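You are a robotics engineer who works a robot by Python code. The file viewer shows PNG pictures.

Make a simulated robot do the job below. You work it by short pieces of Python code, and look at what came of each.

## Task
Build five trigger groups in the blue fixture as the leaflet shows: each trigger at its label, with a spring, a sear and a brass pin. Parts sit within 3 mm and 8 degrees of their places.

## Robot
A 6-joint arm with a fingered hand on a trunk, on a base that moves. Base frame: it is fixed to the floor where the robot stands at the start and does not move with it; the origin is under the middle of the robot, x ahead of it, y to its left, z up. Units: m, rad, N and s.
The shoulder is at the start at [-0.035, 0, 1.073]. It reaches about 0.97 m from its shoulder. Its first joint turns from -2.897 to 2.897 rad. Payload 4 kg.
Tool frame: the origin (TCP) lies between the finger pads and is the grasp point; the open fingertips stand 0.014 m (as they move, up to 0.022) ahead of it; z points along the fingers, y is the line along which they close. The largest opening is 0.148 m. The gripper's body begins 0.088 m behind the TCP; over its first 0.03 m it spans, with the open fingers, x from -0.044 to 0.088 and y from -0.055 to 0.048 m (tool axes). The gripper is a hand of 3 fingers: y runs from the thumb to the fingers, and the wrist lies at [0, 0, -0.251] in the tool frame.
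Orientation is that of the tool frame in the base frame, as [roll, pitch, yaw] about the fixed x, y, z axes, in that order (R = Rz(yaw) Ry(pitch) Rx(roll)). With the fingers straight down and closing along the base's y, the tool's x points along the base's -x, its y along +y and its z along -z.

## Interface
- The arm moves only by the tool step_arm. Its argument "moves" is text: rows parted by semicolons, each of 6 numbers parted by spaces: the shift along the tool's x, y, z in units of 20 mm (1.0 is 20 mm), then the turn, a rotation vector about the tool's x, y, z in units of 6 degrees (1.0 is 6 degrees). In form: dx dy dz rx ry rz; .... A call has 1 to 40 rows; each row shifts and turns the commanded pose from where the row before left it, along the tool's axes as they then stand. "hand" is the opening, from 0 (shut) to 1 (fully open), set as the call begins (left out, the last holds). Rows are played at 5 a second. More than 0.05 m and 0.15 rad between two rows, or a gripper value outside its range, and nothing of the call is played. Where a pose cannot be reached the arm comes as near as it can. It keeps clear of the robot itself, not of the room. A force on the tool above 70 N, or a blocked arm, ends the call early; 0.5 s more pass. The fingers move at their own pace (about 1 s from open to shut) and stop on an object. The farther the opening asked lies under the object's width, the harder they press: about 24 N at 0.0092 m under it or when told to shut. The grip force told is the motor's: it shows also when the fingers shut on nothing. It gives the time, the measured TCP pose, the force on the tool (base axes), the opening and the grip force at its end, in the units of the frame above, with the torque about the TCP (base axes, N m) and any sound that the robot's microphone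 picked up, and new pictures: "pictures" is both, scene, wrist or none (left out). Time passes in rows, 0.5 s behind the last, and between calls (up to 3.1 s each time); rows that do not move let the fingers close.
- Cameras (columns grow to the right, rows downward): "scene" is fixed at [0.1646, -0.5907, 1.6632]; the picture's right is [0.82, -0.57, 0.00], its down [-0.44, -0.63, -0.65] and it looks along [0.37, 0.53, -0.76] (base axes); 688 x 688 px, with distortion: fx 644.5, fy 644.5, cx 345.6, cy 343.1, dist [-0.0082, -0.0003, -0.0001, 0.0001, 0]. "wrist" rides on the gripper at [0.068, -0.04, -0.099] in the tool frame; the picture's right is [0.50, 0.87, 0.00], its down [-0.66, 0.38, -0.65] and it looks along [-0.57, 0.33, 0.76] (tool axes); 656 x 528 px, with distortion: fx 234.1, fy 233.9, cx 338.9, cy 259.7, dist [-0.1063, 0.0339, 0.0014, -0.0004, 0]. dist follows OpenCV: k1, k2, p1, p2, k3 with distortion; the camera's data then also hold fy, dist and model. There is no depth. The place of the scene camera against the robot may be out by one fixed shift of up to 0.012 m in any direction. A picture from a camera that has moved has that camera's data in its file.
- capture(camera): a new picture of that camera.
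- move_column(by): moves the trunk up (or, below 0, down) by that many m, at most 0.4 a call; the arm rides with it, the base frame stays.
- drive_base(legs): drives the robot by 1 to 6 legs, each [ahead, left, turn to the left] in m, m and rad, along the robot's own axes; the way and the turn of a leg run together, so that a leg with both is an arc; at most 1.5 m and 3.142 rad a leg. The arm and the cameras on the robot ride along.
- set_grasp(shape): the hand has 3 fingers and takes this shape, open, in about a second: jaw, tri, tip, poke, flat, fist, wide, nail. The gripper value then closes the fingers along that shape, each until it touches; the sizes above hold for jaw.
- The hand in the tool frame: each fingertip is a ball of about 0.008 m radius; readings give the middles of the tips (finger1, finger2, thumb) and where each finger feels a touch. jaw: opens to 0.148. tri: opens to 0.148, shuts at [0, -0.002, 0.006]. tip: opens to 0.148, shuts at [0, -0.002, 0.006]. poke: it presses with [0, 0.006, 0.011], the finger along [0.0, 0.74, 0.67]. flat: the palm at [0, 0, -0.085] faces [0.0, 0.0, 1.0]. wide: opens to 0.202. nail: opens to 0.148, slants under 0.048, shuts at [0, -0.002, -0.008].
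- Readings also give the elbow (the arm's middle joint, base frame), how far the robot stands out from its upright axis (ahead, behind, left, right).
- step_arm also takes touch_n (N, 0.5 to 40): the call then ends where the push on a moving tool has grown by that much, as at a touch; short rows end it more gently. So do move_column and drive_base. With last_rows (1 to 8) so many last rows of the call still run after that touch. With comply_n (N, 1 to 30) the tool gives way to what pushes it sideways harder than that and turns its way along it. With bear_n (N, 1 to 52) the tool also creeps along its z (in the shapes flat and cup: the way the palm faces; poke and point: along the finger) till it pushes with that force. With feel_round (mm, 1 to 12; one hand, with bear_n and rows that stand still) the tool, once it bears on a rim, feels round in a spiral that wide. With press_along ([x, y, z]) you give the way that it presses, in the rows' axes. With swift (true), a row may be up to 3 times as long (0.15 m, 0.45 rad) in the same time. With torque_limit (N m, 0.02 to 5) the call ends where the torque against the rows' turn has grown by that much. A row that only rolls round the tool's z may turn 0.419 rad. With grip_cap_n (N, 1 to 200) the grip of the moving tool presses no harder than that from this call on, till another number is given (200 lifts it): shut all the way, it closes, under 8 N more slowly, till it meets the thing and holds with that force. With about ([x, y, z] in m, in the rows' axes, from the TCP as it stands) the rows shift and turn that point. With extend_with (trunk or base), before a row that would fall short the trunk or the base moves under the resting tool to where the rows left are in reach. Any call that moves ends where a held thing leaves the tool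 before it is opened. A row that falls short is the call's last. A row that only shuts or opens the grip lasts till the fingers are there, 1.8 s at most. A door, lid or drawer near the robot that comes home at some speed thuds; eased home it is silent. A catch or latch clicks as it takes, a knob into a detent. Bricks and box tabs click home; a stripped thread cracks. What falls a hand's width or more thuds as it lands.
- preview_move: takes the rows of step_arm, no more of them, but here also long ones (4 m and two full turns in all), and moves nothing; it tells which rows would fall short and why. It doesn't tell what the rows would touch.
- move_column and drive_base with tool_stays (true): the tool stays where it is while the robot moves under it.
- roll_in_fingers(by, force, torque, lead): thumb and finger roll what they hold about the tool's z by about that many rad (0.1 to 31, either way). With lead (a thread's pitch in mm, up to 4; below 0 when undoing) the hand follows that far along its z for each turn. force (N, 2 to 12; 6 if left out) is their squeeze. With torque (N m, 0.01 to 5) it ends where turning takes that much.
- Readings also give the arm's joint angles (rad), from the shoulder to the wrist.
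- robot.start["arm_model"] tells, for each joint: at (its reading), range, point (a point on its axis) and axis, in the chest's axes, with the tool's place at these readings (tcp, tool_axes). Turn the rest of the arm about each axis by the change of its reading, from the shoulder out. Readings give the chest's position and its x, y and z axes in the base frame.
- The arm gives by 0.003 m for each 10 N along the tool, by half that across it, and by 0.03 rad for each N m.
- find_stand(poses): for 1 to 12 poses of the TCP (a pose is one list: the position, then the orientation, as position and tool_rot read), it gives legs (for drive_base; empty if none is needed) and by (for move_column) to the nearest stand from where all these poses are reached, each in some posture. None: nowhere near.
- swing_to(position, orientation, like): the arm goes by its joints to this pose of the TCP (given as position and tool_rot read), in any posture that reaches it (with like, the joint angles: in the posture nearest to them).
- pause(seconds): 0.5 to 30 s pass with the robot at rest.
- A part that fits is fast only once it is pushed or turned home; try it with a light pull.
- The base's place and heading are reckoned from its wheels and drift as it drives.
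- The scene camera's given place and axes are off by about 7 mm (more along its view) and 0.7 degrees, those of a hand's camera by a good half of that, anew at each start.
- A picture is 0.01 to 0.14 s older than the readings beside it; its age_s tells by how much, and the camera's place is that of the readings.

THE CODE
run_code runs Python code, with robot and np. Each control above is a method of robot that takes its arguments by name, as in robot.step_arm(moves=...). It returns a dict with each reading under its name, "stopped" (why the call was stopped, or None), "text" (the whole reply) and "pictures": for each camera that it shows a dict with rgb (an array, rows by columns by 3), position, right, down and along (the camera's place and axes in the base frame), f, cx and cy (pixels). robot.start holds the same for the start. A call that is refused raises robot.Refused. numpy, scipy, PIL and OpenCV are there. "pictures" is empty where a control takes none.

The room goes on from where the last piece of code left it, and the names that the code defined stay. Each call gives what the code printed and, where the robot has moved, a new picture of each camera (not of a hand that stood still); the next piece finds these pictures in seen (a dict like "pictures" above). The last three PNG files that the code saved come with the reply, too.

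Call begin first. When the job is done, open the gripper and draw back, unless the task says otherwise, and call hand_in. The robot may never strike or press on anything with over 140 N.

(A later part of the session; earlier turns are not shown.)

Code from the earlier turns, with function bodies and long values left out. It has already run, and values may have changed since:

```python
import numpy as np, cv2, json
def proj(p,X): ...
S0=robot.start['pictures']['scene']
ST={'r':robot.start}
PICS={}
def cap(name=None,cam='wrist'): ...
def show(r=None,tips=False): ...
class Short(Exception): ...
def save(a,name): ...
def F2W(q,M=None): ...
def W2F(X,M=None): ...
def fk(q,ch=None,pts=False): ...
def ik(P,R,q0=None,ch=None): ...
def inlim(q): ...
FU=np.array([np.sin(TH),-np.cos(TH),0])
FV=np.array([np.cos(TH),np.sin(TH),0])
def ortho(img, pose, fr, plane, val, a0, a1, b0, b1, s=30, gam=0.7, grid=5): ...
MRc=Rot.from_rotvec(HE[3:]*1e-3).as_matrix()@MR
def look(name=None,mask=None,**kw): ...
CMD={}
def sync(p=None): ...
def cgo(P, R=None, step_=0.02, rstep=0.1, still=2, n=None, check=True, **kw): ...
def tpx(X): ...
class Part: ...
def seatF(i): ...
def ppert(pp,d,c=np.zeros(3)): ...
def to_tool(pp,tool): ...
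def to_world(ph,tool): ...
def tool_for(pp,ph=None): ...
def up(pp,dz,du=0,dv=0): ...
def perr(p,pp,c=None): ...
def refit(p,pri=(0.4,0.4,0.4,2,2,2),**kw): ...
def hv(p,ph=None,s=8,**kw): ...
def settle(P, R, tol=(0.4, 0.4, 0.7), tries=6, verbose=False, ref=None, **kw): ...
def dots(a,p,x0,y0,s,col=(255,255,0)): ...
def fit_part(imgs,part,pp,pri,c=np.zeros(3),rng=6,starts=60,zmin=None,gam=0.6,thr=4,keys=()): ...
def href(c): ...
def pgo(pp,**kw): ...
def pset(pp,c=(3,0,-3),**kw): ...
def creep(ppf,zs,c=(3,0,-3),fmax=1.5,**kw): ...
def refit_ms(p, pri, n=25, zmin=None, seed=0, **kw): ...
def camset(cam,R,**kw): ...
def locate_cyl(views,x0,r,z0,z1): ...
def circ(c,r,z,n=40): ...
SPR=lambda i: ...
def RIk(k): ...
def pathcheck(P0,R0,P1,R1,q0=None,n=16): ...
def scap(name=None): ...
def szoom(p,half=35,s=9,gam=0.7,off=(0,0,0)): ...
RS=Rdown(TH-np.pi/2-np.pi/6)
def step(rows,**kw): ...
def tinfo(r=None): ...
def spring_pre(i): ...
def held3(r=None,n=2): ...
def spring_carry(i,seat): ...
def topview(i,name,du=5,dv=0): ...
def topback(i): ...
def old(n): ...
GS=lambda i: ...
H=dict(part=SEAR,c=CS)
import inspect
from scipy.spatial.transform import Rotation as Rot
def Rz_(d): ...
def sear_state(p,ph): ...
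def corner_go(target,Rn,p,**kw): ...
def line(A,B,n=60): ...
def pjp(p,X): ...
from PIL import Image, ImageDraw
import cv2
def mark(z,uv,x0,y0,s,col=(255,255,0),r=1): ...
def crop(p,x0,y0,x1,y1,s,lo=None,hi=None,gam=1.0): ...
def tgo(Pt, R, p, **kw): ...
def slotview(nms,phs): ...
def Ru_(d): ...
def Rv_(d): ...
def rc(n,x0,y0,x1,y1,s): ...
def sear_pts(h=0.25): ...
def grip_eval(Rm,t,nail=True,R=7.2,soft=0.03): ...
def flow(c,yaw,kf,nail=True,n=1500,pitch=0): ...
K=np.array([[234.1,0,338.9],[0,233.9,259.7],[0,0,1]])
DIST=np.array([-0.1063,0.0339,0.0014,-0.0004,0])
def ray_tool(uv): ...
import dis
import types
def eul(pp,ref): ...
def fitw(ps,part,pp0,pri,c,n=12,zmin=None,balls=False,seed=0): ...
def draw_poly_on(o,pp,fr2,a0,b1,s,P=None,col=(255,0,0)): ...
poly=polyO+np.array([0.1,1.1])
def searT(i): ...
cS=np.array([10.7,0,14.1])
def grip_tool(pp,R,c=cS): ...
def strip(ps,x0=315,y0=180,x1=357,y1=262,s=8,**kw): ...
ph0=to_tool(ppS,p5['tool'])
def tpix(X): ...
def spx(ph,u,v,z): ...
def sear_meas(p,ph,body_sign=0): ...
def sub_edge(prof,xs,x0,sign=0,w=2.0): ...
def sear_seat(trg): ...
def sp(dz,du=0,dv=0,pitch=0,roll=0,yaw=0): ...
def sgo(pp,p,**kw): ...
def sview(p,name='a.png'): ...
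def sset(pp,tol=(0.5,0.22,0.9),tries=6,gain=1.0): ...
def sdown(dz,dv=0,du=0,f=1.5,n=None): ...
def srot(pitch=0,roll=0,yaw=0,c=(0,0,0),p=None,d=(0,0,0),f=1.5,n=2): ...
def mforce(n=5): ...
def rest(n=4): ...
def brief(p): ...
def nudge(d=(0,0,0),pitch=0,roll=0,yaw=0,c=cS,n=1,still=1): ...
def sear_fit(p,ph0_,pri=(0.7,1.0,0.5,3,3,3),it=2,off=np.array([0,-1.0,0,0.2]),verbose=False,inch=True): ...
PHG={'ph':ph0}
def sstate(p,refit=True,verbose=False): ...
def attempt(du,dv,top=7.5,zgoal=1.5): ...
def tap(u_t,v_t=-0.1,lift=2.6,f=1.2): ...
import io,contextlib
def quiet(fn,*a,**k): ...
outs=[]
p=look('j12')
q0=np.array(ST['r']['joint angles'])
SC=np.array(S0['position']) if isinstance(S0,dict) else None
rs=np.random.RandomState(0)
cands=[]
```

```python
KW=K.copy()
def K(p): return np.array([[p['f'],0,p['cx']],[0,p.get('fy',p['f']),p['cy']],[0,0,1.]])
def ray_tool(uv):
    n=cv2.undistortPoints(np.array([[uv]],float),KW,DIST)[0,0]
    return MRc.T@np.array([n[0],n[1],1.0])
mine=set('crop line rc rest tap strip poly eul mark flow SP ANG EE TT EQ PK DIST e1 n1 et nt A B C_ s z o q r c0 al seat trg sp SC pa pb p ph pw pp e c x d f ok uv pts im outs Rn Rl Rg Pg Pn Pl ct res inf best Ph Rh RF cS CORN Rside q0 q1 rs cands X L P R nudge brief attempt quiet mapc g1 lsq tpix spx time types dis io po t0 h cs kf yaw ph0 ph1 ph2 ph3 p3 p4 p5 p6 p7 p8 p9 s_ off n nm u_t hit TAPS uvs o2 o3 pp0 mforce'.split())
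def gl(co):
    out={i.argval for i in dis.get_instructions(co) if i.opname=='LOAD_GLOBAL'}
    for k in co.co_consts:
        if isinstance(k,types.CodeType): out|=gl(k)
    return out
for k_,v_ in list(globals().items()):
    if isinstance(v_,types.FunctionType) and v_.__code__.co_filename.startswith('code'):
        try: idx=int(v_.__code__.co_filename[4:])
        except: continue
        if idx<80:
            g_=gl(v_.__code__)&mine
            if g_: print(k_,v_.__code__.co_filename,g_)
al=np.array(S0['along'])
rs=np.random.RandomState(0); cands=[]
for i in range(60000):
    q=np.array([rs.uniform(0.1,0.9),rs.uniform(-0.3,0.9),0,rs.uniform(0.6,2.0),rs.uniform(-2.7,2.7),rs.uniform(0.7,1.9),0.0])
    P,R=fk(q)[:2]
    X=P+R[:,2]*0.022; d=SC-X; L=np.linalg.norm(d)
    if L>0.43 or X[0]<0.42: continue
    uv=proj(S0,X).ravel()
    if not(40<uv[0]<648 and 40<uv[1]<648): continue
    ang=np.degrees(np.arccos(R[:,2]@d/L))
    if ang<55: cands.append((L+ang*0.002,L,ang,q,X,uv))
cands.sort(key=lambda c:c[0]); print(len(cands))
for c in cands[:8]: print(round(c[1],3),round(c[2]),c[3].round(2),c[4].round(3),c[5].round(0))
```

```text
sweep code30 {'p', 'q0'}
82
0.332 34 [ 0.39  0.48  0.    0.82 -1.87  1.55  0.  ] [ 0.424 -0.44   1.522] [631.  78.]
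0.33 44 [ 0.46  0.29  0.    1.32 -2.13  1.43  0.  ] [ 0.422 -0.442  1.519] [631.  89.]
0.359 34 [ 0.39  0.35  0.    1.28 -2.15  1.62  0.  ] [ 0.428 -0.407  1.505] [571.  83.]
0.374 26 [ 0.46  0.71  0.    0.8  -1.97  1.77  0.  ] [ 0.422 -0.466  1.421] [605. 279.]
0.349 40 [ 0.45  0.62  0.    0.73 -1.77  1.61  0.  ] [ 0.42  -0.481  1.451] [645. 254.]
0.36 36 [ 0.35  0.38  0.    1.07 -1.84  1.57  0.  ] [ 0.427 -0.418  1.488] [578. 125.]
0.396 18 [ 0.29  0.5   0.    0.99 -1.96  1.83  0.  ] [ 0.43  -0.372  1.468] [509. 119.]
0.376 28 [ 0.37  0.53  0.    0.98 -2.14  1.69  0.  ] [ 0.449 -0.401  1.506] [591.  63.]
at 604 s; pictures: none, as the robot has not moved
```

```python
qa=np.array(ST['r']['joint angles'])
qM=np.array([0.15,0.10,0,1.75,-0.25,0.95,0.6])
qN=np.array([0.25,0.25,0,1.40,-1.0,1.15,0.6])
qI=np.array([0.36,0.38,0,1.15,-1.92,1.55,0.6])
def jpath(qs,n=6):
    out=[]
    for a,b in zip(qs[:-1],qs[1:]):
        for t in np.arange(1,n+1)/n: out.append(a+(b-a)*t)
    return out
PJ=jpath([qa,qM,qN,qI],5)
for q in PJ:
    P,R,pts_=fk(q,pts=True)
    print(q.round(2),P.round(3),'F',W2F(P).round(0),R[:,2].round(2))
P,R=fk(qI)[:2]; X=P+R[:,2]*0.022; d=SC-X; print(np.linalg.norm(d),np.degrees(np.arccos(R[:,2]@d/np.linalg.norm(d))),proj(S0,X))
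Rs=R@H['ph'][0]; print('camera dir in sear frame',(Rs.T@d/np.linalg.norm(d)).round(2),'gravity in sear frame',(Rs.T@np.array([0,0,-1.])).round(2))
```

```text
[-0.06  0.21  0.    2.03 -0.08  0.69  0.5 ] [0.407 0.016 0.922] F [-76.  23. 922.] [ 0.04 -0.04 -1.  ]
[-0.01  0.19  0.    1.96 -0.12  0.76  0.53] [ 0.429 -0.017  0.954] F [-40.  39. 954.] [ 0.07 -0.08 -0.99]
[ 0.04  0.16  0.    1.89 -0.16  0.82  0.55] [ 0.446 -0.052  0.99 ] F [ -3.  49. 990.] [ 0.1  -0.13 -0.99]
[ 0.1   0.13  0.    1.82 -0.21  0.89  0.58] [ 0.458 -0.088  1.028] F [  35.   54. 1028.] [ 0.13 -0.19 -0.97]
[ 0.15  0.1   0.    1.75 -0.25  0.95  0.6 ] [ 0.463 -0.126  1.069] F [  73.   53. 1069.] [ 0.15 -0.25 -0.96]
[ 0.17  0.13  0.    1.68 -0.4   0.99  0.6 ] [ 0.474 -0.169  1.089] F [ 117.   56. 1089.] [ 0.14 -0.38 -0.91]
[ 0.19  0.16  0.    1.61 -0.55  1.03  0.6 ] [ 0.483 -0.212  1.113] F [ 161.   58. 1113.] [ 0.13 -0.51 -0.85]
[ 0.21  0.19  0.    1.54 -0.7   1.07  0.6 ] [ 0.492 -0.253  1.143] F [ 204.   58. 1143.] [ 0.11 -0.63 -0.77]
[ 0.23  0.22  0.    1.47 -0.85  1.11  0.6 ] [ 0.498 -0.292  1.178] F [ 243.   58. 1178.] [ 0.1  -0.74 -0.67]
[ 0.25  0.25  0.    1.4  -1.    1.15  0.6 ] [ 0.502 -0.328  1.217] F [ 279.   55. 1217.] [ 0.08 -0.84 -0.54]
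[ 0.27  0.28  0.    1.35 -1.18  1.23  0.6 ] [ 0.491 -0.363  1.262] F [ 312.   38. 1262.] [ 0.   -0.93 -0.38]
[ 0.29  0.3   0.    1.3  -1.37  1.31  0.6 ] [ 0.479 -0.389  1.312] F [ 335.   21. 1312.] [-0.07 -0.98 -0.19]
[ 0.32  0.33  0.    1.25 -1.55  1.39  0.6 ] [ 0.467 -0.405  1.365] F [ 349.    7. 1365.] [-0.14 -0.99  0.  ]
[ 0.34  0.35  0.    1.2  -1.74  1.47  0.6 ] [ 0.455 -0.41   1.419] F [ 352.   -6. 1419.] [-0.2  -0.96  0.2 ]
[ 0.36  0.38  0.    1.15 -1.92  1.55  0.6 ] [ 0.443 -0.404  1.47 ] F [ 344.  -16. 1470.] [-0.26 -0.88  0.39]
0.3696794836069932 37.969279677902655 [[594.6524 139.8602]]
camera dir in sear frame [ 0.22 -0.6  -0.77] gravity in sear frame [-0.94  0.05  0.34]
at 604 s; pictures: none, as the robot has not moved
```

```python
def follow(PJ,chk=True,step_=0.02,rstep=0.08):
    for q in PJ:
        P,R=fk(q)[:2]
        cgo(P,R,step_=step_,rstep=rstep,still=0)
        r=ST['r']; t=r.get('touch')
        if chk:
            zt=np.array(t)[:,2]*1000 if t else None
            if t is None or len(t)<3 or zt.max()>9.0 or r['width']>0.008:
                print('grip changed',t,r['width']); return False
    return True
ok=follow(PJ); print(ok); show(tips=True)
if ok:
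    cgo(CMD['P'],CMD['R'],still=2,n=1)
    s1=cap('u1','scene'); w1=cap('u1w')
    P,R=fk(np.array(ST['r']['joint angles']))[:2]
    uv=proj(s1,P+R[:,2]*0.022).ravel(); print(uv)
    x0,y0=int(uv[0])-50,int(uv[1])-50
    save(crop(s1,max(0,x0),max(0,y0),min(688,x0+100),y0+100,10,gam=0.6),'a.png')
```

```text
True
t 619.5 p [0.4419, -0.403, 1.4716] rot [0.808, 0.969, -0.954] F [-0.5, -0.2, -0.4] T [-0.01, 0.0, 0.0] w 0.0025 gf 3.9 stop None {'touch': [[0.0033, 0.002, 0.0062], [-0.0026, 0.0016, 0.0065], [0.0017, -0.0033, 0.0062]]}
   tips [[0.0079, 0.0043, 0.0056], [-0.0075, 0.0046, 0.0063], [0.0002, -0.0094, 0.0057]] q [0.36, 0.379, 0.0, 1.15, -1.922, 1.548, 0.6]
[594.9856 138.9442]
at 620 s; pictures: scene, wrist, a.png
```

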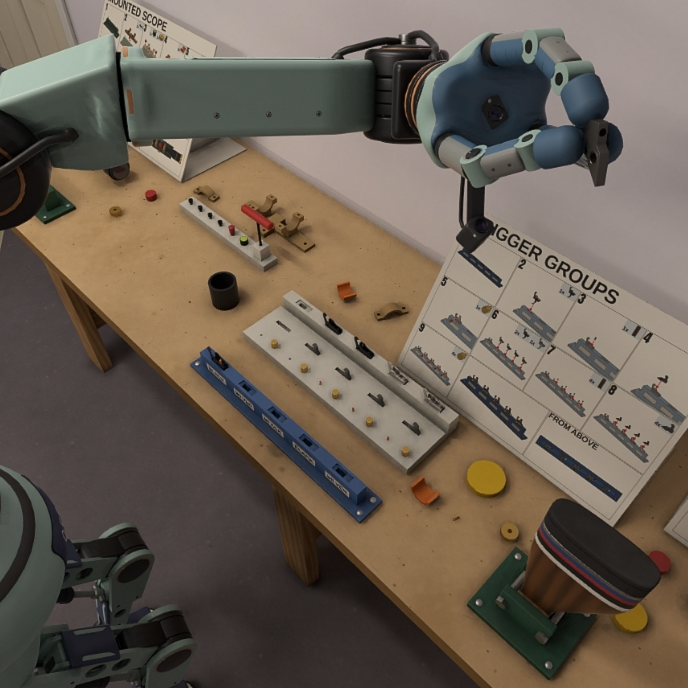

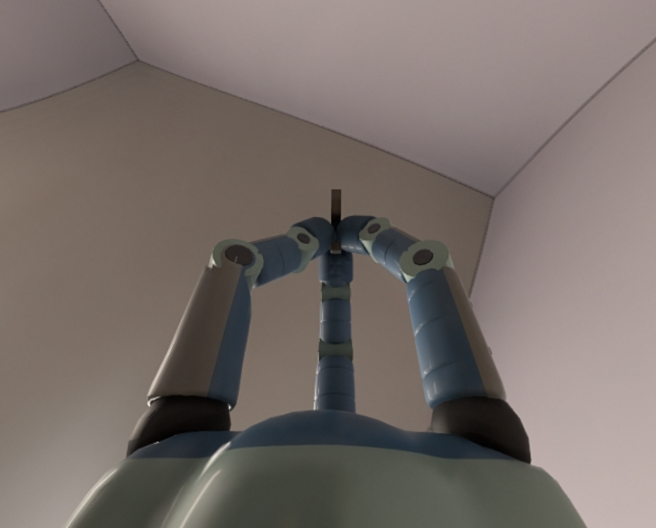

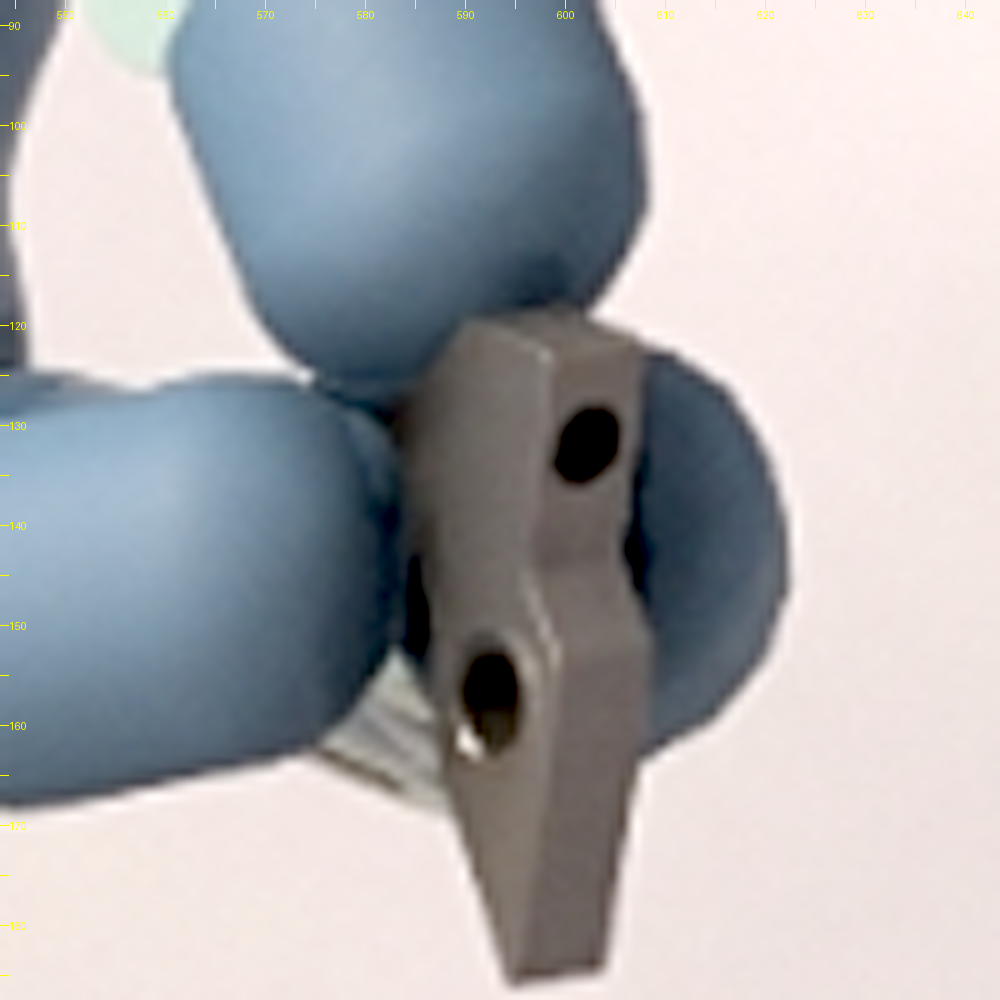

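```python
SV=[]
def sshot(name):
    cgo(CMD['P'],CMD['R'],still=2,n=1)
    s=cap(name,'scene'); w=cap(name+'w'); q=np.array(ST['r']['joint angles']); P,R=fk(q)[:2]
    s['tool']=(P,R); uv=proj(s,P+R[:,2]*0.020).ravel(); s['uv']=uv
    d=SC-P; print(name,uv.round(0),'cam dir in sear',((R@H['ph'][0]).T@d/np.linalg.norm(d)).round(2),np.linalg.norm(d).round(3))
    x0,y0=int(uv[0])-36,int(uv[1])-36; x0=min(x0,688-72)
    return crop(s,x0,y0,x0+72,y0+90,9,gam=0.6,hi=150)
s1['tool']=fk(np.array(ST['r']['joint angles']))[:2]
qI2=np.array([0.46,0.55,0,0.98,-1.95,1.92,0.6])
qI3=np.array([0.30,0.30,0,1.10,-1.60,0.95,0.6])
for q in (qI2,qI3):
    P,R=fk(q)[:2]; X=P+R[:,2]*0.022; d=SC-X; print(P.round(3),W2F(P).round(0),proj(S0,X),((R@H['ph'][0]).T@d/np.linalg.norm(d)).round(2),np.linalg.norm(d))
```

```text
[ 0.37  -0.411  1.445] [ 337.  -89. 1445.] [[470.6909 235.6061]] [ 0.28 -0.02 -0.96] 0.3278002460351321
[ 0.574 -0.38   1.449] [ 343.  117. 1449.] [[703.0215  90.9278]] [ 0.46 -0.88 -0.09] 0.5048098402213941
at 620 s; pictures: none, as the robot has not moved
```

```python
P0,R0=CMD['P'].copy(),CMD['R'].copy()
ua=(R0@H['ph'][0])[:,0]
opts={}
for ang in (-35,-25,25,40,50):
    dR=Rot.from_rotvec(ua*np.radians(ang)).as_matrix(); R=dR@R0
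    for dP in ([0,0,0],[-0.02,0.02,-0.02],[-0.02,0.04,-0.03]):
        P=P0+np.array(dP); out=ik(P,R,qI); q=out[0] if isinstance(out,tuple) else out
        err=np.linalg.norm(fk(q)[0]-P); d=SC-P
        print(ang,dP,q.round(2),'err %.4f'%err,inlim(q),((R@H['ph'][0]).T@d/np.linalg.norm(d)).round(2),W2F(P).round(0)); opts[(ang,tuple(dP))]=(P,R,q)
```

```text
-35 [0, 0, 0] [ 0.4   0.92  0.    0.21 -2.07  1.82  0.17] err 0.0231 True [ 0.22 -0.01 -0.98] [ 344.  -16. 1470.]
-35 [-0.02, 0.02, -0.02] [ 0.39  0.92  0.    0.21 -2.07  1.91  0.17] err 0.0106 True [ 0.25  0.07 -0.97] [ 321.  -32. 1450.]
-35 [-0.02, 0.04, -0.03] [ 0.36  0.93  0.    0.21 -2.08  1.96  0.17] err 0.0066 True [ 0.25  0.1  -0.96] [ 301.  -29. 1440.]
-25 [0, 0, 0] [ 0.39  0.9   0.    0.21 -2.02  1.76  0.17] err 0.0076 True [ 0.22 -0.18 -0.96] [ 344.  -16. 1470.]
-25 [-0.02, 0.02, -0.02] [ 0.37  0.73  0.    0.58 -1.97  1.9   0.36] err 0.0000 True [ 0.25 -0.1  -0.96] [ 321.  -32. 1450.]
-25 [-0.02, 0.04, -0.03] [ 0.33  0.68  0.    0.7  -1.95  1.96  0.42] err 0.0000 True [ 0.25 -0.06 -0.97] [ 301.  -29. 1440.]
25 [0, 0, 0] [ 0.43  0.08  0.    1.57 -2.04  1.11  0.79] err 0.0000 True [ 0.22 -0.85 -0.48] [ 344.  -16. 1470.]
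25 [-0.02, 0.02, -0.02] [ 0.4   0.02  0.    1.71 -2.06  1.17  0.85] err 0.0000 True [ 0.25 -0.8  -0.54] [ 321.  -32. 1450.]
25 [-0.02, 0.04, -0.03] [ 0.35  0.    0.    1.75 -2.05  1.22  0.85] err 0.0000 True [ 0.25 -0.78 -0.57] [ 301.  -29. 1440.]
40 [0, 0, 0] [ 0.54 -0.05  0.    1.71 -2.2   0.77  0.95] err 0.0000 True [ 0.22 -0.95 -0.24] [ 344.  -16. 1470.]
40 [-0.02, 0.02, -0.02] [ 0.51 -0.12  0.    1.84 -2.24  0.83  1.  ] err 0.0000 True [ 0.25 -0.92 -0.31] [ 321.  -32. 1450.]
40 [-0.02, 0.04, -0.03] [ 0.46 -0.14  0.    1.89 -2.22  0.89  0.99] err 0.0000 True [ 0.25 -0.9  -0.35] [ 301.  -29. 1440.]
50 [0, 0, 0] [ 0.64 -0.11  0.    1.76 -2.44  0.53  1.18] err 0.0000 True [ 0.22 -0.97 -0.07] [ 344.  -16. 1470.]
50 [-0.02, 0.02, -0.02] [ 0.62 -0.18  0.    1.89 -2.48  0.59  1.23] err 0.0000 True [ 0.25 -0.96 -0.15] [ 321.  -32. 1450.]
50 [-0.02, 0.04, -0.03] [ 0.57 -0.21  0.    1.94 -2.43  0.65  1.18] err 0.0000 True [ 0.25 -0.95 -0.19] [ 301.  -29. 1440.]
at 620 s; pictures: none, as the robot has not moved
```

```python
Pa,Ra,_=opts[(-25,(-0.02,0.02,-0.02))]; Pb,Rb_,_=opts[(40,(-0.02,0.02,-0.02))]
cgo(Pa,Ra,rstep=0.07,still=0); A=sshot('u2'); show(tips=True)
cgo(Pb,Rb_,rstep=0.07,still=0); B=sshot('u3'); show(tips=True)
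cgo(P0,R0,rstep=0.07,still=0); show(tips=True)
save(np.hstack([A,B]),'a.png')
```

```text
u2 [514. 166.] cam dir in sear [ 0.24 -0.1  -0.96] 0.393
t 622.7 p [0.4234, -0.3845, 1.4509] rot [0.955, 0.843, -1.255] F [0.25, -0.1, 0.3] T [0.01, -0.04, -0.01] w 0.0025 gf 3.9 stop None {'touch': [[0.0023, 0.002, 0.0061], [-0.0034, 0.002, 0.0057], [0.0007, -0.0026, 0.0061]]}
   tips [[0.0079, 0.0043, 0.0056], [-0.0075, 0.0046, 0.0063], [0.0002, -0.0094, 0.0057]] q [0.37, 0.735, 0.0, 0.564, -1.974, 1.897, 0.354]
u3 [546. 162.] cam dir in sear [ 0.25 -0.92 -0.31] 0.394
t 627.2 p [0.4225, -0.3831, 1.4493] rot [0.696, 1.199, -0.395] F [0.02, 0.14, 0.32] T [0.0, -0.03, 0.02] w 0.0025 gf 4.0 stop None {'touch': [[0.0035, 0.0022, 0.0056], [-0.0033, 0.0025, 0.0064], [0.0016, -0.0033, 0.0063]]}
   tips [[0.0079, 0.0043, 0.0056], [-0.0075, 0.0046, 0.0063], [0.0002, -0.0094, 0.0057]] q [0.511, -0.117, 0.0, 1.838, -2.232, 0.827, 1.0]
t 629.7 p [0.4435, -0.403, 1.4695] rot [0.809, 0.967, -0.955] F [0.2, 0.8, -0.2] T [0.06, 0.01, -0.02] w 0.0025 gf 4.1 stop None {'touch': [[0.0025, 0.0016, 0.0054], [-0.0033, 0.0011, 0.0056], [0.0012, -0.0023, 0.0063]]}
   tips [[0.0079, 0.0043, 0.0056], [-0.0075, 0.0046, 0.0063], [0.0002, -0.0094, 0.0057]] q [0.36, 0.386, 0.0, 1.141, -1.918, 1.55, 0.595]
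at 630 s; pictures: scene, wrist, a.png
```

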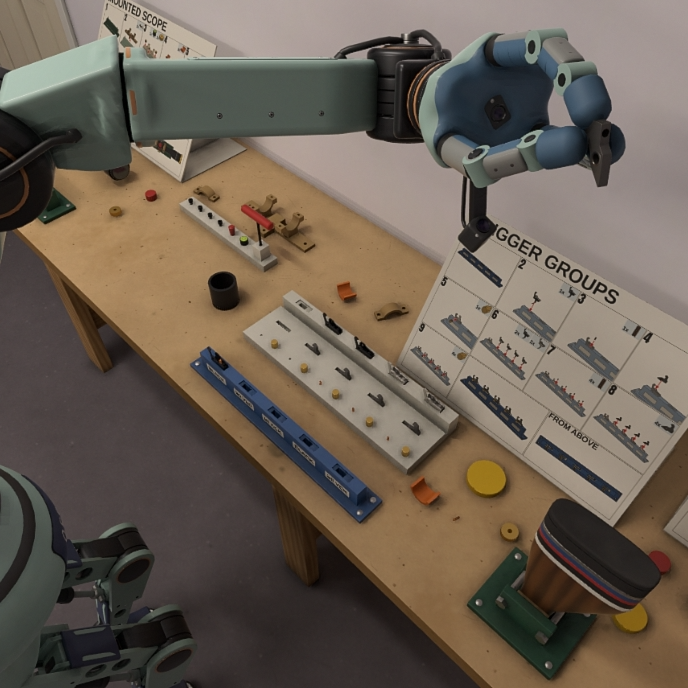

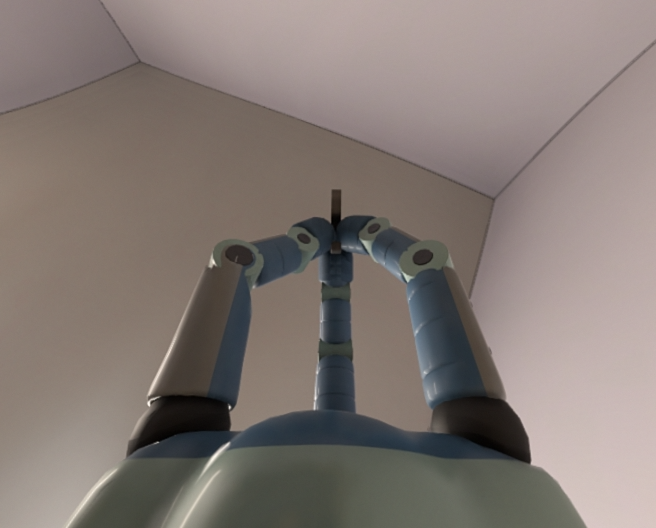

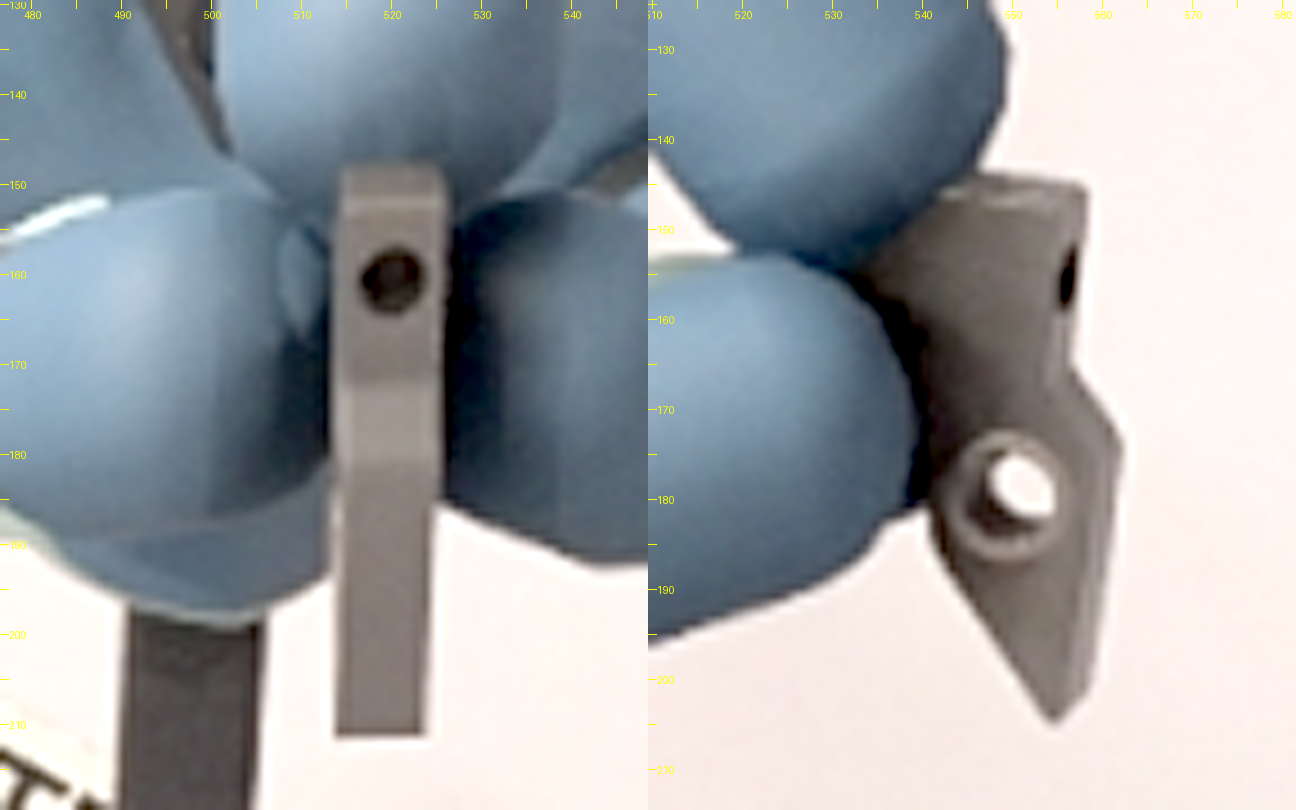

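```python
def rect_part(s,pw,plane,val,a0,a1,b0,b1,sc=24,duv=(0,0),gam=0.7,hi=150):
    A,B=np.meshgrid(np.arange(a0,a1,1/sc),np.arange(b1,b0,-1/sc))
    X=np.stack([A,np.full_like(A,val),B],-1) if plane=='v' else np.stack([A,B,np.full_like(A,val)],-1)
    W=X.reshape(-1,3)@pw[0].T/1000+pw[1]
    uv=(proj(s,W)+np.array(duv)).reshape(A.shape+(2,)).astype(np.float32)
    o=cv2.remap(s['rgb'],uv[...,0],uv[...,1],cv2.INTER_CUBIC).astype(float)
    o=(np.clip((o-5)/(hi-5),0,1)**gam*255).astype(np.uint8)
    im=Image.fromarray(o); d=ImageDraw.Draw(im)
    for a in range(int(np.ceil(a0)),int(a1)+1):
        d.line([((a-a0)*sc,0),((a-a0)*sc,10 if a%5==0 else 4)],fill=(255,0,0))
        if a%5==0: d.text(((a-a0)*sc-4,11),str(a),fill=(255,0,0))
    for b in range(int(np.ceil(b0)),int(b1)+1):
        d.line([(0,(b1-b)*sc),(10 if b%5==0 else 4,(b1-b)*sc)],fill=(255,0,0))
        if b%5==0: d.text((12,(b1-b)*sc-5),str(b),fill=(255,0,0))
    return im,d
phs=H['ph']
for nm in ['u1w','u2w','u3w']:
    ph,d=sear_fit(PICS[nm],PHG['ph'],pri=(0.6,1.0,0.3,2,2,2),it=3,inch=False,verbose=True); print(nm,d.round(2))
phs=ph
outs=[]
for nm,hole_px in [('u3',(549.0,179.6)),('u1',(592.7,157.6))]:
    s=PICS[nm]; pw=to_world(phs,s['tool'])
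    duv=np.array(hole_px)-proj(s,pw[0]@np.array([0,-2.62,0])/1000+pw[1]).ravel(); s['duv']=duv; print(duv)
    im,d=rect_part(s,pw,'v',-2.62,-18,22,-10,11,duv=duv)
    d.line([((u+18)*24,(11-z)*24) for u,z in np.vstack([poly,poly[:1]])],fill=(255,255,0))
    for rr in (2.6,3.8): d.ellipse([(18-rr)*24,(11-rr)*24,(18+rr)*24,(11+rr)*24],outline=(255,255,0))
    outs.append(np.array(im))
save(np.vstack(outs),'a.png')
```

```text
res [-0.09  0.03 -0.07  0.03  0.01  0.01  0.08 -0.04  0.06  0.02 -1.07  0.5   0.6  -1.11] [-0.13  0.67  0.05 -1.86] [0.22 0.53]
u1w [ 0.33 -0.16  0.11 -0.29 -0.06 -0.66]
res [-0.26  0.12 -0.24  0.03  0.09  0.01  0.23 -0.05  0.09 -0.04 -1.18  0.34  1.08 -1.26] [-0.12  0.42  0.1  -1.61] [-0.01  0.68]
u2w [ 0.3  -0.19  0.09 -0.26 -0.52 -1.24]
res [-0.23  0.15 -0.14  0.02 -0.06 -0.01  0.2  -0.04  0.28 -0.02 -1.27  0.68  0.33 -1.31] [-0.06  1.04 -0.1  -1.13] [0.07 0.35]
u3w [ 0.5  -0.18  0.16 -0.41  1.05 -1.28]
[ 3.1963 -3.5311]
[ 4.6796 -3.9036]
at 630 s; pictures: a.png
```

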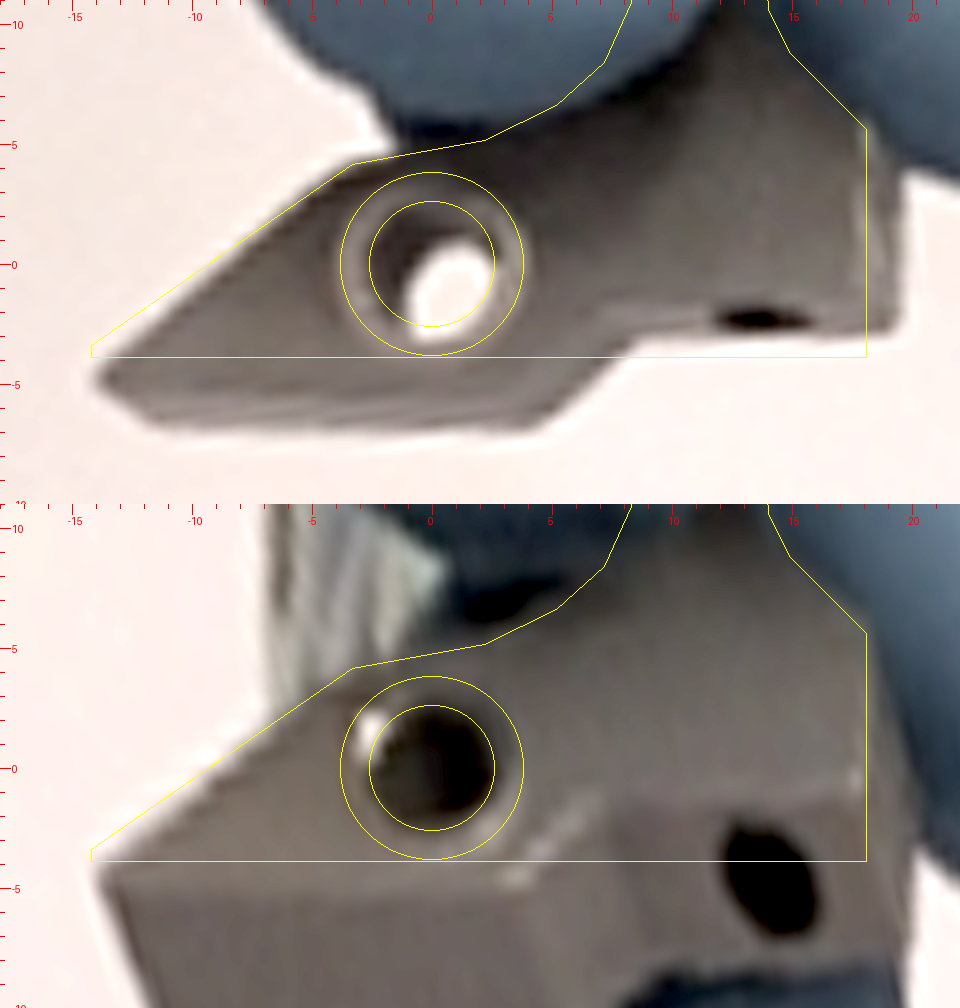

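```python
poly=np.array([(-14.2,-4.4),(-3.3,4.0),(2.2,5.15),(5.2,6.6),(7.2,8.4),(8.3,10.9),(8.6,16.7),(7.7,17.7),(4.3,19.1),(4.2,19.8),(8.3,22.0),(13.1,19.3),(13.6,17.9),(14.0,10.6),(14.9,8.8),(18.1,5.6),(18.1,-1.4),(7.1,-1.5),(3.2,-5.3),(-12.6,-5.3)])
SEAR=Part([(poly,-2.62,2.62,1)]); H['part']=SEAR
PK=np.array([13.05,0,-1.4])
ok=follow(PJ[::-1][1:]); print(ok)
cgo(F2W((-60,0,900)),RS,still=0)
cgo(F2W((-59.5,0,865)),RS,still=2)
show(tips=True)
p=look('m1'); print(W2F(p['pose'][1]))
def spring_top(p,u0,v0=0,z=831.5,view=True):
    sc=20; U,V=np.meshgrid(np.arange(u0-4,u0+4,1/sc),np.arange(v0+4,v0-4,-1/sc))
    X=np.array([F2W((0,0,z))])+(U.reshape(-1,1)*np.array(FU)+V.reshape(-1,1)*np.array(FV))/1000
    uv=pjp(p,X).reshape(U.shape+(2,)).astype(np.float32)
    im=cv2.remap(p['rgb'],uv[...,0],uv[...,1],cv2.INTER_CUBIC).astype(float)
    o=np.clip(im[...,0]-im[...,2]*0.9,0,None); o=cv2.GaussianBlur(o,(0,0),2)
    m=(o>0.4*np.percentile(o,97)).astype(np.uint8)
    cs,_=cv2.findContours(m,cv2.RETR_EXTERNAL,cv2.CHAIN_APPROX_NONE); c=max(cs,key=len); hull=cv2.convexHull(c); M=cv2.moments(hull)
    cu,cv_=u0-4+M['m10']/M['m00']/sc,v0+4-M['m01']/M['m00']/sc
    img=(np.clip(im/200,0,1)**0.7*255).astype(np.uint8).copy(); cv2.polylines(img,[hull],True,(0,255,0),1)
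    return np.array([cu,cv_]),2*np.sqrt(M['m00']/np.pi)/sc,cv2.resize(img,None,fx=3,fy=3)
c1,dia,im1=spring_top(p,-139.5); print(c1,dia)
c2,dia,im2=spring_top(PICS['k4'],-139.5); print(c2,dia)
save(np.hstack([im1,im2]),'a.png')
save(ortho(p['rgb'],p['pose'],F2W,'z',830.2,-168,-120,-10,10,s=22,gam=0.45),'b.png')
```

```text
True
t 645.7 p [0.3886, -0.0048, 0.8638] rot [3.14, 0.0, 1.225] F [0.13, -0.23, -0.22] T [-0.02, 0.04, 0.0] w 0.0047 gf 3.9 stop None {'touch': [[0.0031, 0.0017, 0.0046], [-0.0035, 0.0021, 0.0062], [0.0012, -0.0033, 0.0046]]}
   tips [[0.0067, 0.0045, 0.0056], [-0.0077, 0.004, 0.0064], [0.0002, -0.0094, 0.0052]] q [0.01, 0.312, 0.0, 2.1, 0.002, 0.56, 0.333]
[-139.9326    3.5813  962.4946]
[-139.6455    0.225 ] 4.261779218313297
[-139.5422   -0.1857] 3.7242923207582246
at 646 s; pictures: scene, wrist, a.png, b.png
```

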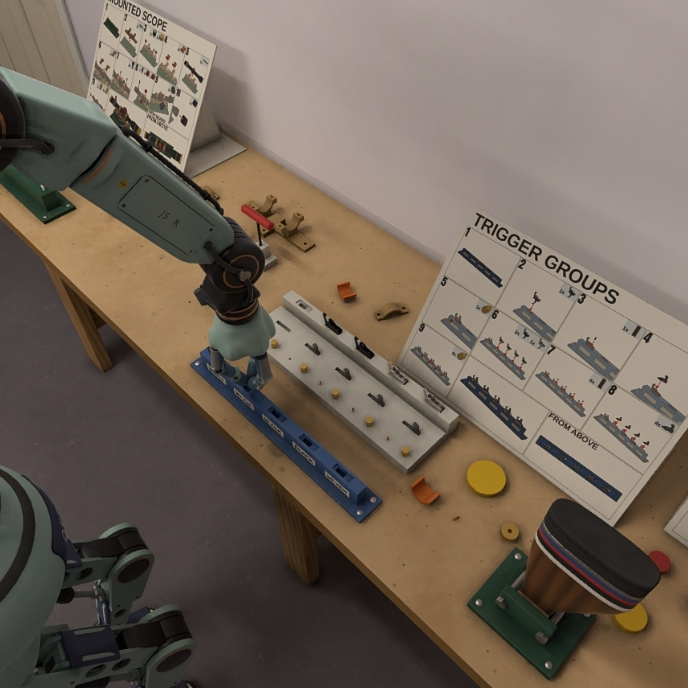

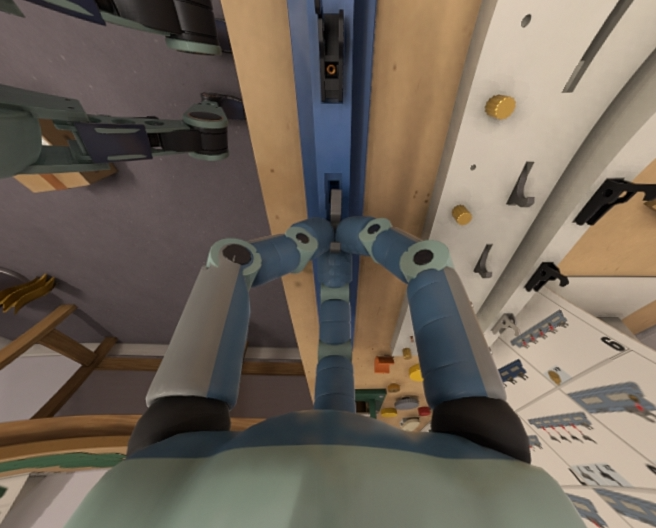

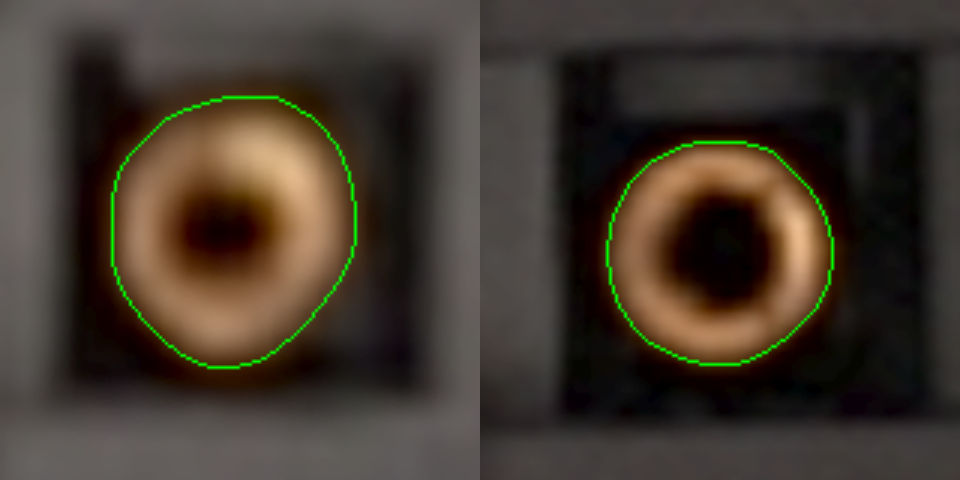

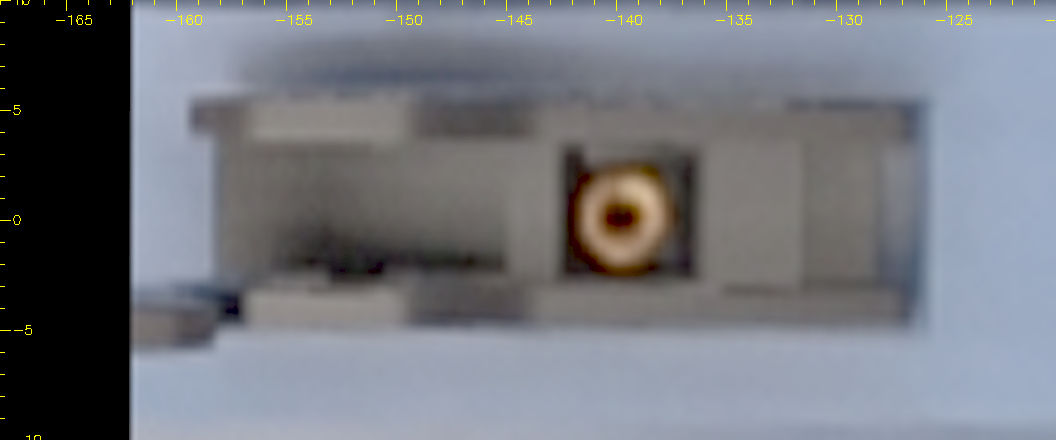

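```python
trg=ppert(seatF(0),np.array([-0.6,0.33,0,0,0,-0.2]),np.array([3,0,0.])); seat=sear_seat(trg)
def spring_rel(c): return (seat[0].T@(F2W((c[0],c[1],831.5))-seat[1])*1000-PK)[:2]
TGT=spring_rel((-139.7,0.2)); print(TGT)
PHG['ph']=ppert(ph0,np.array([0.3,0,0.1,0,0,0]),cS)
cgo(F2W((-62,0,888)),RS,still=0)
p=look(); sstate(p)
sgo(sp(30,0,0.9,pitch=-6),p,still=1)
p=look(); sstate(p)
try: sgo(sp(14,0,0.7,pitch=-6),p,step_=0.004,still=1,touch_n=1.5)
except Short: print('short'); sync()
p,e=sset(sp(13,-0.4,0.0,pitch=-6),gain=0.7,tol=(0.6,0.3,1.0)); print(e)
save(sview(p),'a.png')
```

```text
[-0.4086 -0.1208]
  pocket [80.43  0.8  36.04] hole [80.55  0.95 36.91] v nose 1.11 head 0.79 ypr [-0.7  3.8  0.1] Fz -0.2
  pocket [-0.48  1.   31.07] hole [-0.55  0.75 29.73] v nose 0.60 head 0.52 ypr [ 1.  -5.9  1. ] Fz 0.1
  pocket [ 0.12  1.23 16.26] hole [ 0.05  1.03 14.76] v nose 0.87 head 1.07 ypr [ 0.8 -6.6  0.2] Fz -0.1
  pocket [-0.85  1.24 14.9 ] hole [-0.9   0.47 13.2 ] v nose -0.11 head 0.24 ypr [ 3.2 -7.4  1.7] Fz -0.4
  pocket [-0.94  0.9  14.9 ] hole [-1.    0.36 13.31] v nose -0.05 head 0.19 ypr [ 2.2 -6.9  1.2] Fz 1.0
  pocket [-0.15 -0.73 14.94] hole [-0.22 -0.45 13.24] v nose -0.28 head -0.19 ypr [-1.1 -7.4 -1.1] Fz 0.8
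  pocket [-0.06 -0.76 14.95] hole [-0.13 -0.4  13.23] v nose -0.17 head -0.13 ypr [-1.4 -7.5 -1.2] Fz -0.1
  pocket [-0.8  -0.09 15.07] hole [-0.86  0.32 13.38] v nose 0.60 head 0.60 ypr [-1.7 -7.4 -1.3] Fz 0.2
[ 0.3709 -0.2211 -0.394 ]
at 652 s; pictures: scene, wrist, a.png
```

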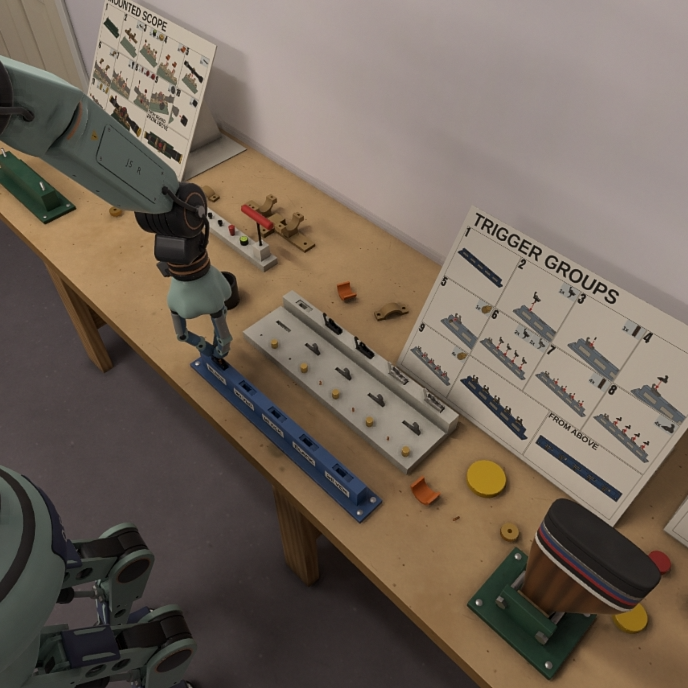

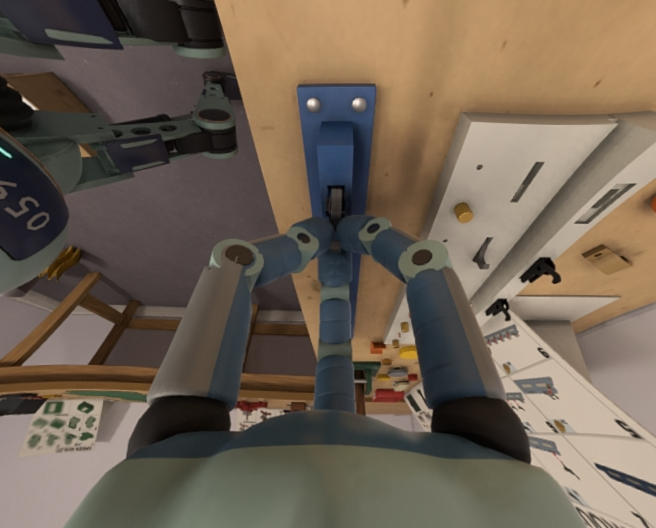

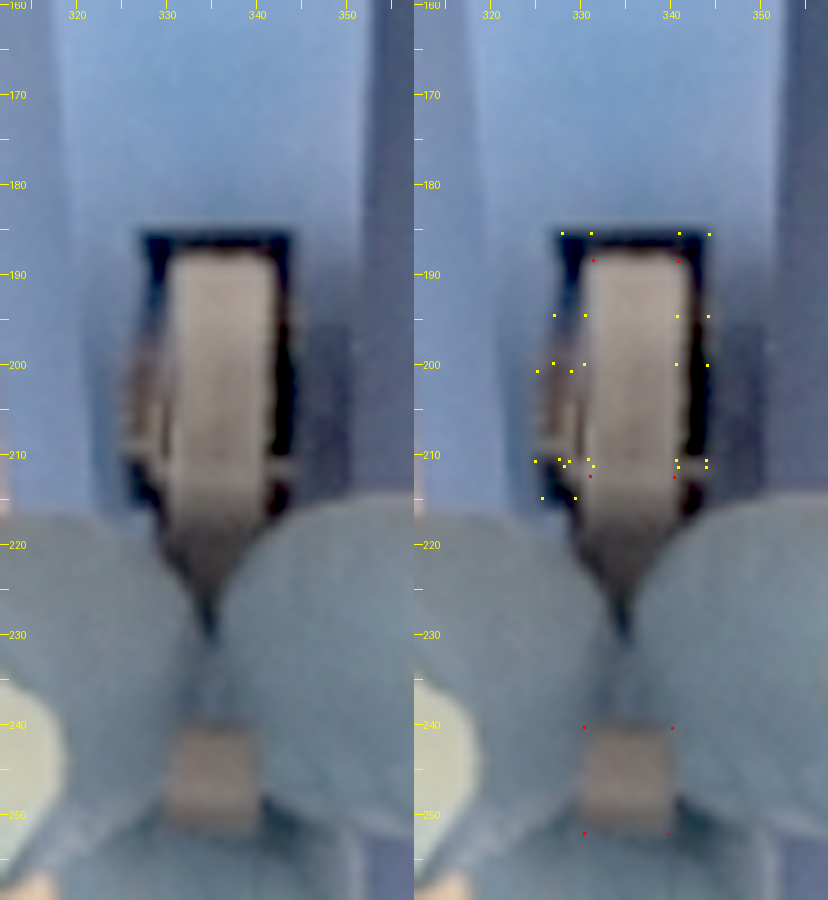

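```python
def est(p):
    buf=io.StringIO()
    with contextlib.redirect_stdout(buf): pw=sstate(p)
    rel=lambda c:(seat[0].T@(pw[0]@np.array(c)/1000+pw[1]-seat[1])*1000-np.array(c))
    pk=rel(PK); vh=rel((8.5,0,20.5))[1]; vm=rel((-5,0,3))[1]
    return dict(u=pk[0],v=0.25*pk[1]+0.375*(vh+vm),z=pk[2],vp=pk[1],vh=vh,vm=vm,vn=rel((-13,0,-3.9))[1],pitch=eul(pw,seat)[1],tcp=W2F(p['tool'][0]))
def fe(x): return 'u %.2f v %.2f z %.2f | vp %.2f head %.2f mid %.2f nose %.2f pitch %.1f tcp %s'%(x['u'],x['v'],x['z'],x['vp'],x['vh'],x['vm'],x['vn'],x['pitch'],x['tcp'].round(2))
def mvs(d,still=1,n=1,f=None):
    kw={} if f is None else dict(touch_n=f)
    buf=io.StringIO()
    try:
        with contextlib.redirect_stdout(buf): cgo(CMD['P']+seat[0]@np.array(d,float)/1000,CMD['R'],still=still,n=n,**kw)
        ok=True
    except Short: sync(); ok=False
    if 'HEARD' in buf.getvalue(): print(buf.getvalue())
    return ok
def enter(zto=6.0,tu=0,tv=0):
    x=est(look())
    while x['z']>zto+0.8:
        ok=mvs((np.clip(tu-x['u'],-1,1)*0.5,np.clip(tv-x['v'],-0.6,0.6)*0.6,-min(2.0,x['z']-zto)),still=2,n=2,f=1.5)
        x=est(look()); print('enter',ok,fe(x))
        if not ok: return False
    return True
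def aim(tu,tv,z=5.3,tries=4,tol=0.22):
    for k in range(tries):
        x=est(look()); e=np.array([tu-x['u'],tv-x['v'],z-x['z']])
        if abs(e[0])<tol and abs(e[1])<tol and abs(e[2])<0.8: return x
        g=np.where(np.abs(e)<[tol*0.7,tol*0.7,0.7],0,e)*np.array([0.6,0.6,0.7])
        mvs(np.clip(g,-1.5,1.5))
    return est(look())
TL=[]
def tap2(tu,tv,zok=2.7):
    x0=aim(tu,tv)
    ok=mvs((0,0,-(x0['z']-2.0)),still=2,n=4,f=1.3)
    p=look(); x=est(p); TL.append((tu,tv,x0,x,ok))
    print('aim %.2f %.2f hover u %.2f v %.2f ->'%(tu,tv,x0['u'],x0['v']),'free' if ok else 'HIT',fe(x))
    if ok and x['z']<zok: return True,p
    if ok:
        ok=mvs((0,0,-1.0),still=2,n=1,f=1.3); p=look(); x=est(p); print('   more','free' if ok else 'HIT',fe(x))
        if x['z']<zok: return True,p
    mvs((0,0,2.0),still=0)
    return False,p
if enter(6.0,TGT[0],TGT[1]):
    for d in [(0,0),(-0.4,0),(0,0.25),(0.4,0)]:
        ok,p=tap2(TGT[0]+d[0],TGT[1]+d[1])
        if ok: break
print(ok); save(sview(p),'a.png')
```

```text
enter True u -0.81 v -0.68 z 12.48 | vp -1.39 head -0.34 mid -0.55 nose -0.53 pitch -8.8 tcp [-146.46   -0.34  862.87]
enter True u -1.05 v -0.21 z 10.57 | vp -0.95 head 0.40 mid -0.34 nose -0.57 pitch -3.8 tcp [-145.66    0.37  861.09]
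enter False u -0.85 v 0.46 z 9.86 | vp -0.21 head 1.22 mid 0.15 nose -0.26 pitch -2.6 tcp [-145.48    0.59  860.36]
True
at 655 s; pictures: scene, wrist, a.png
```

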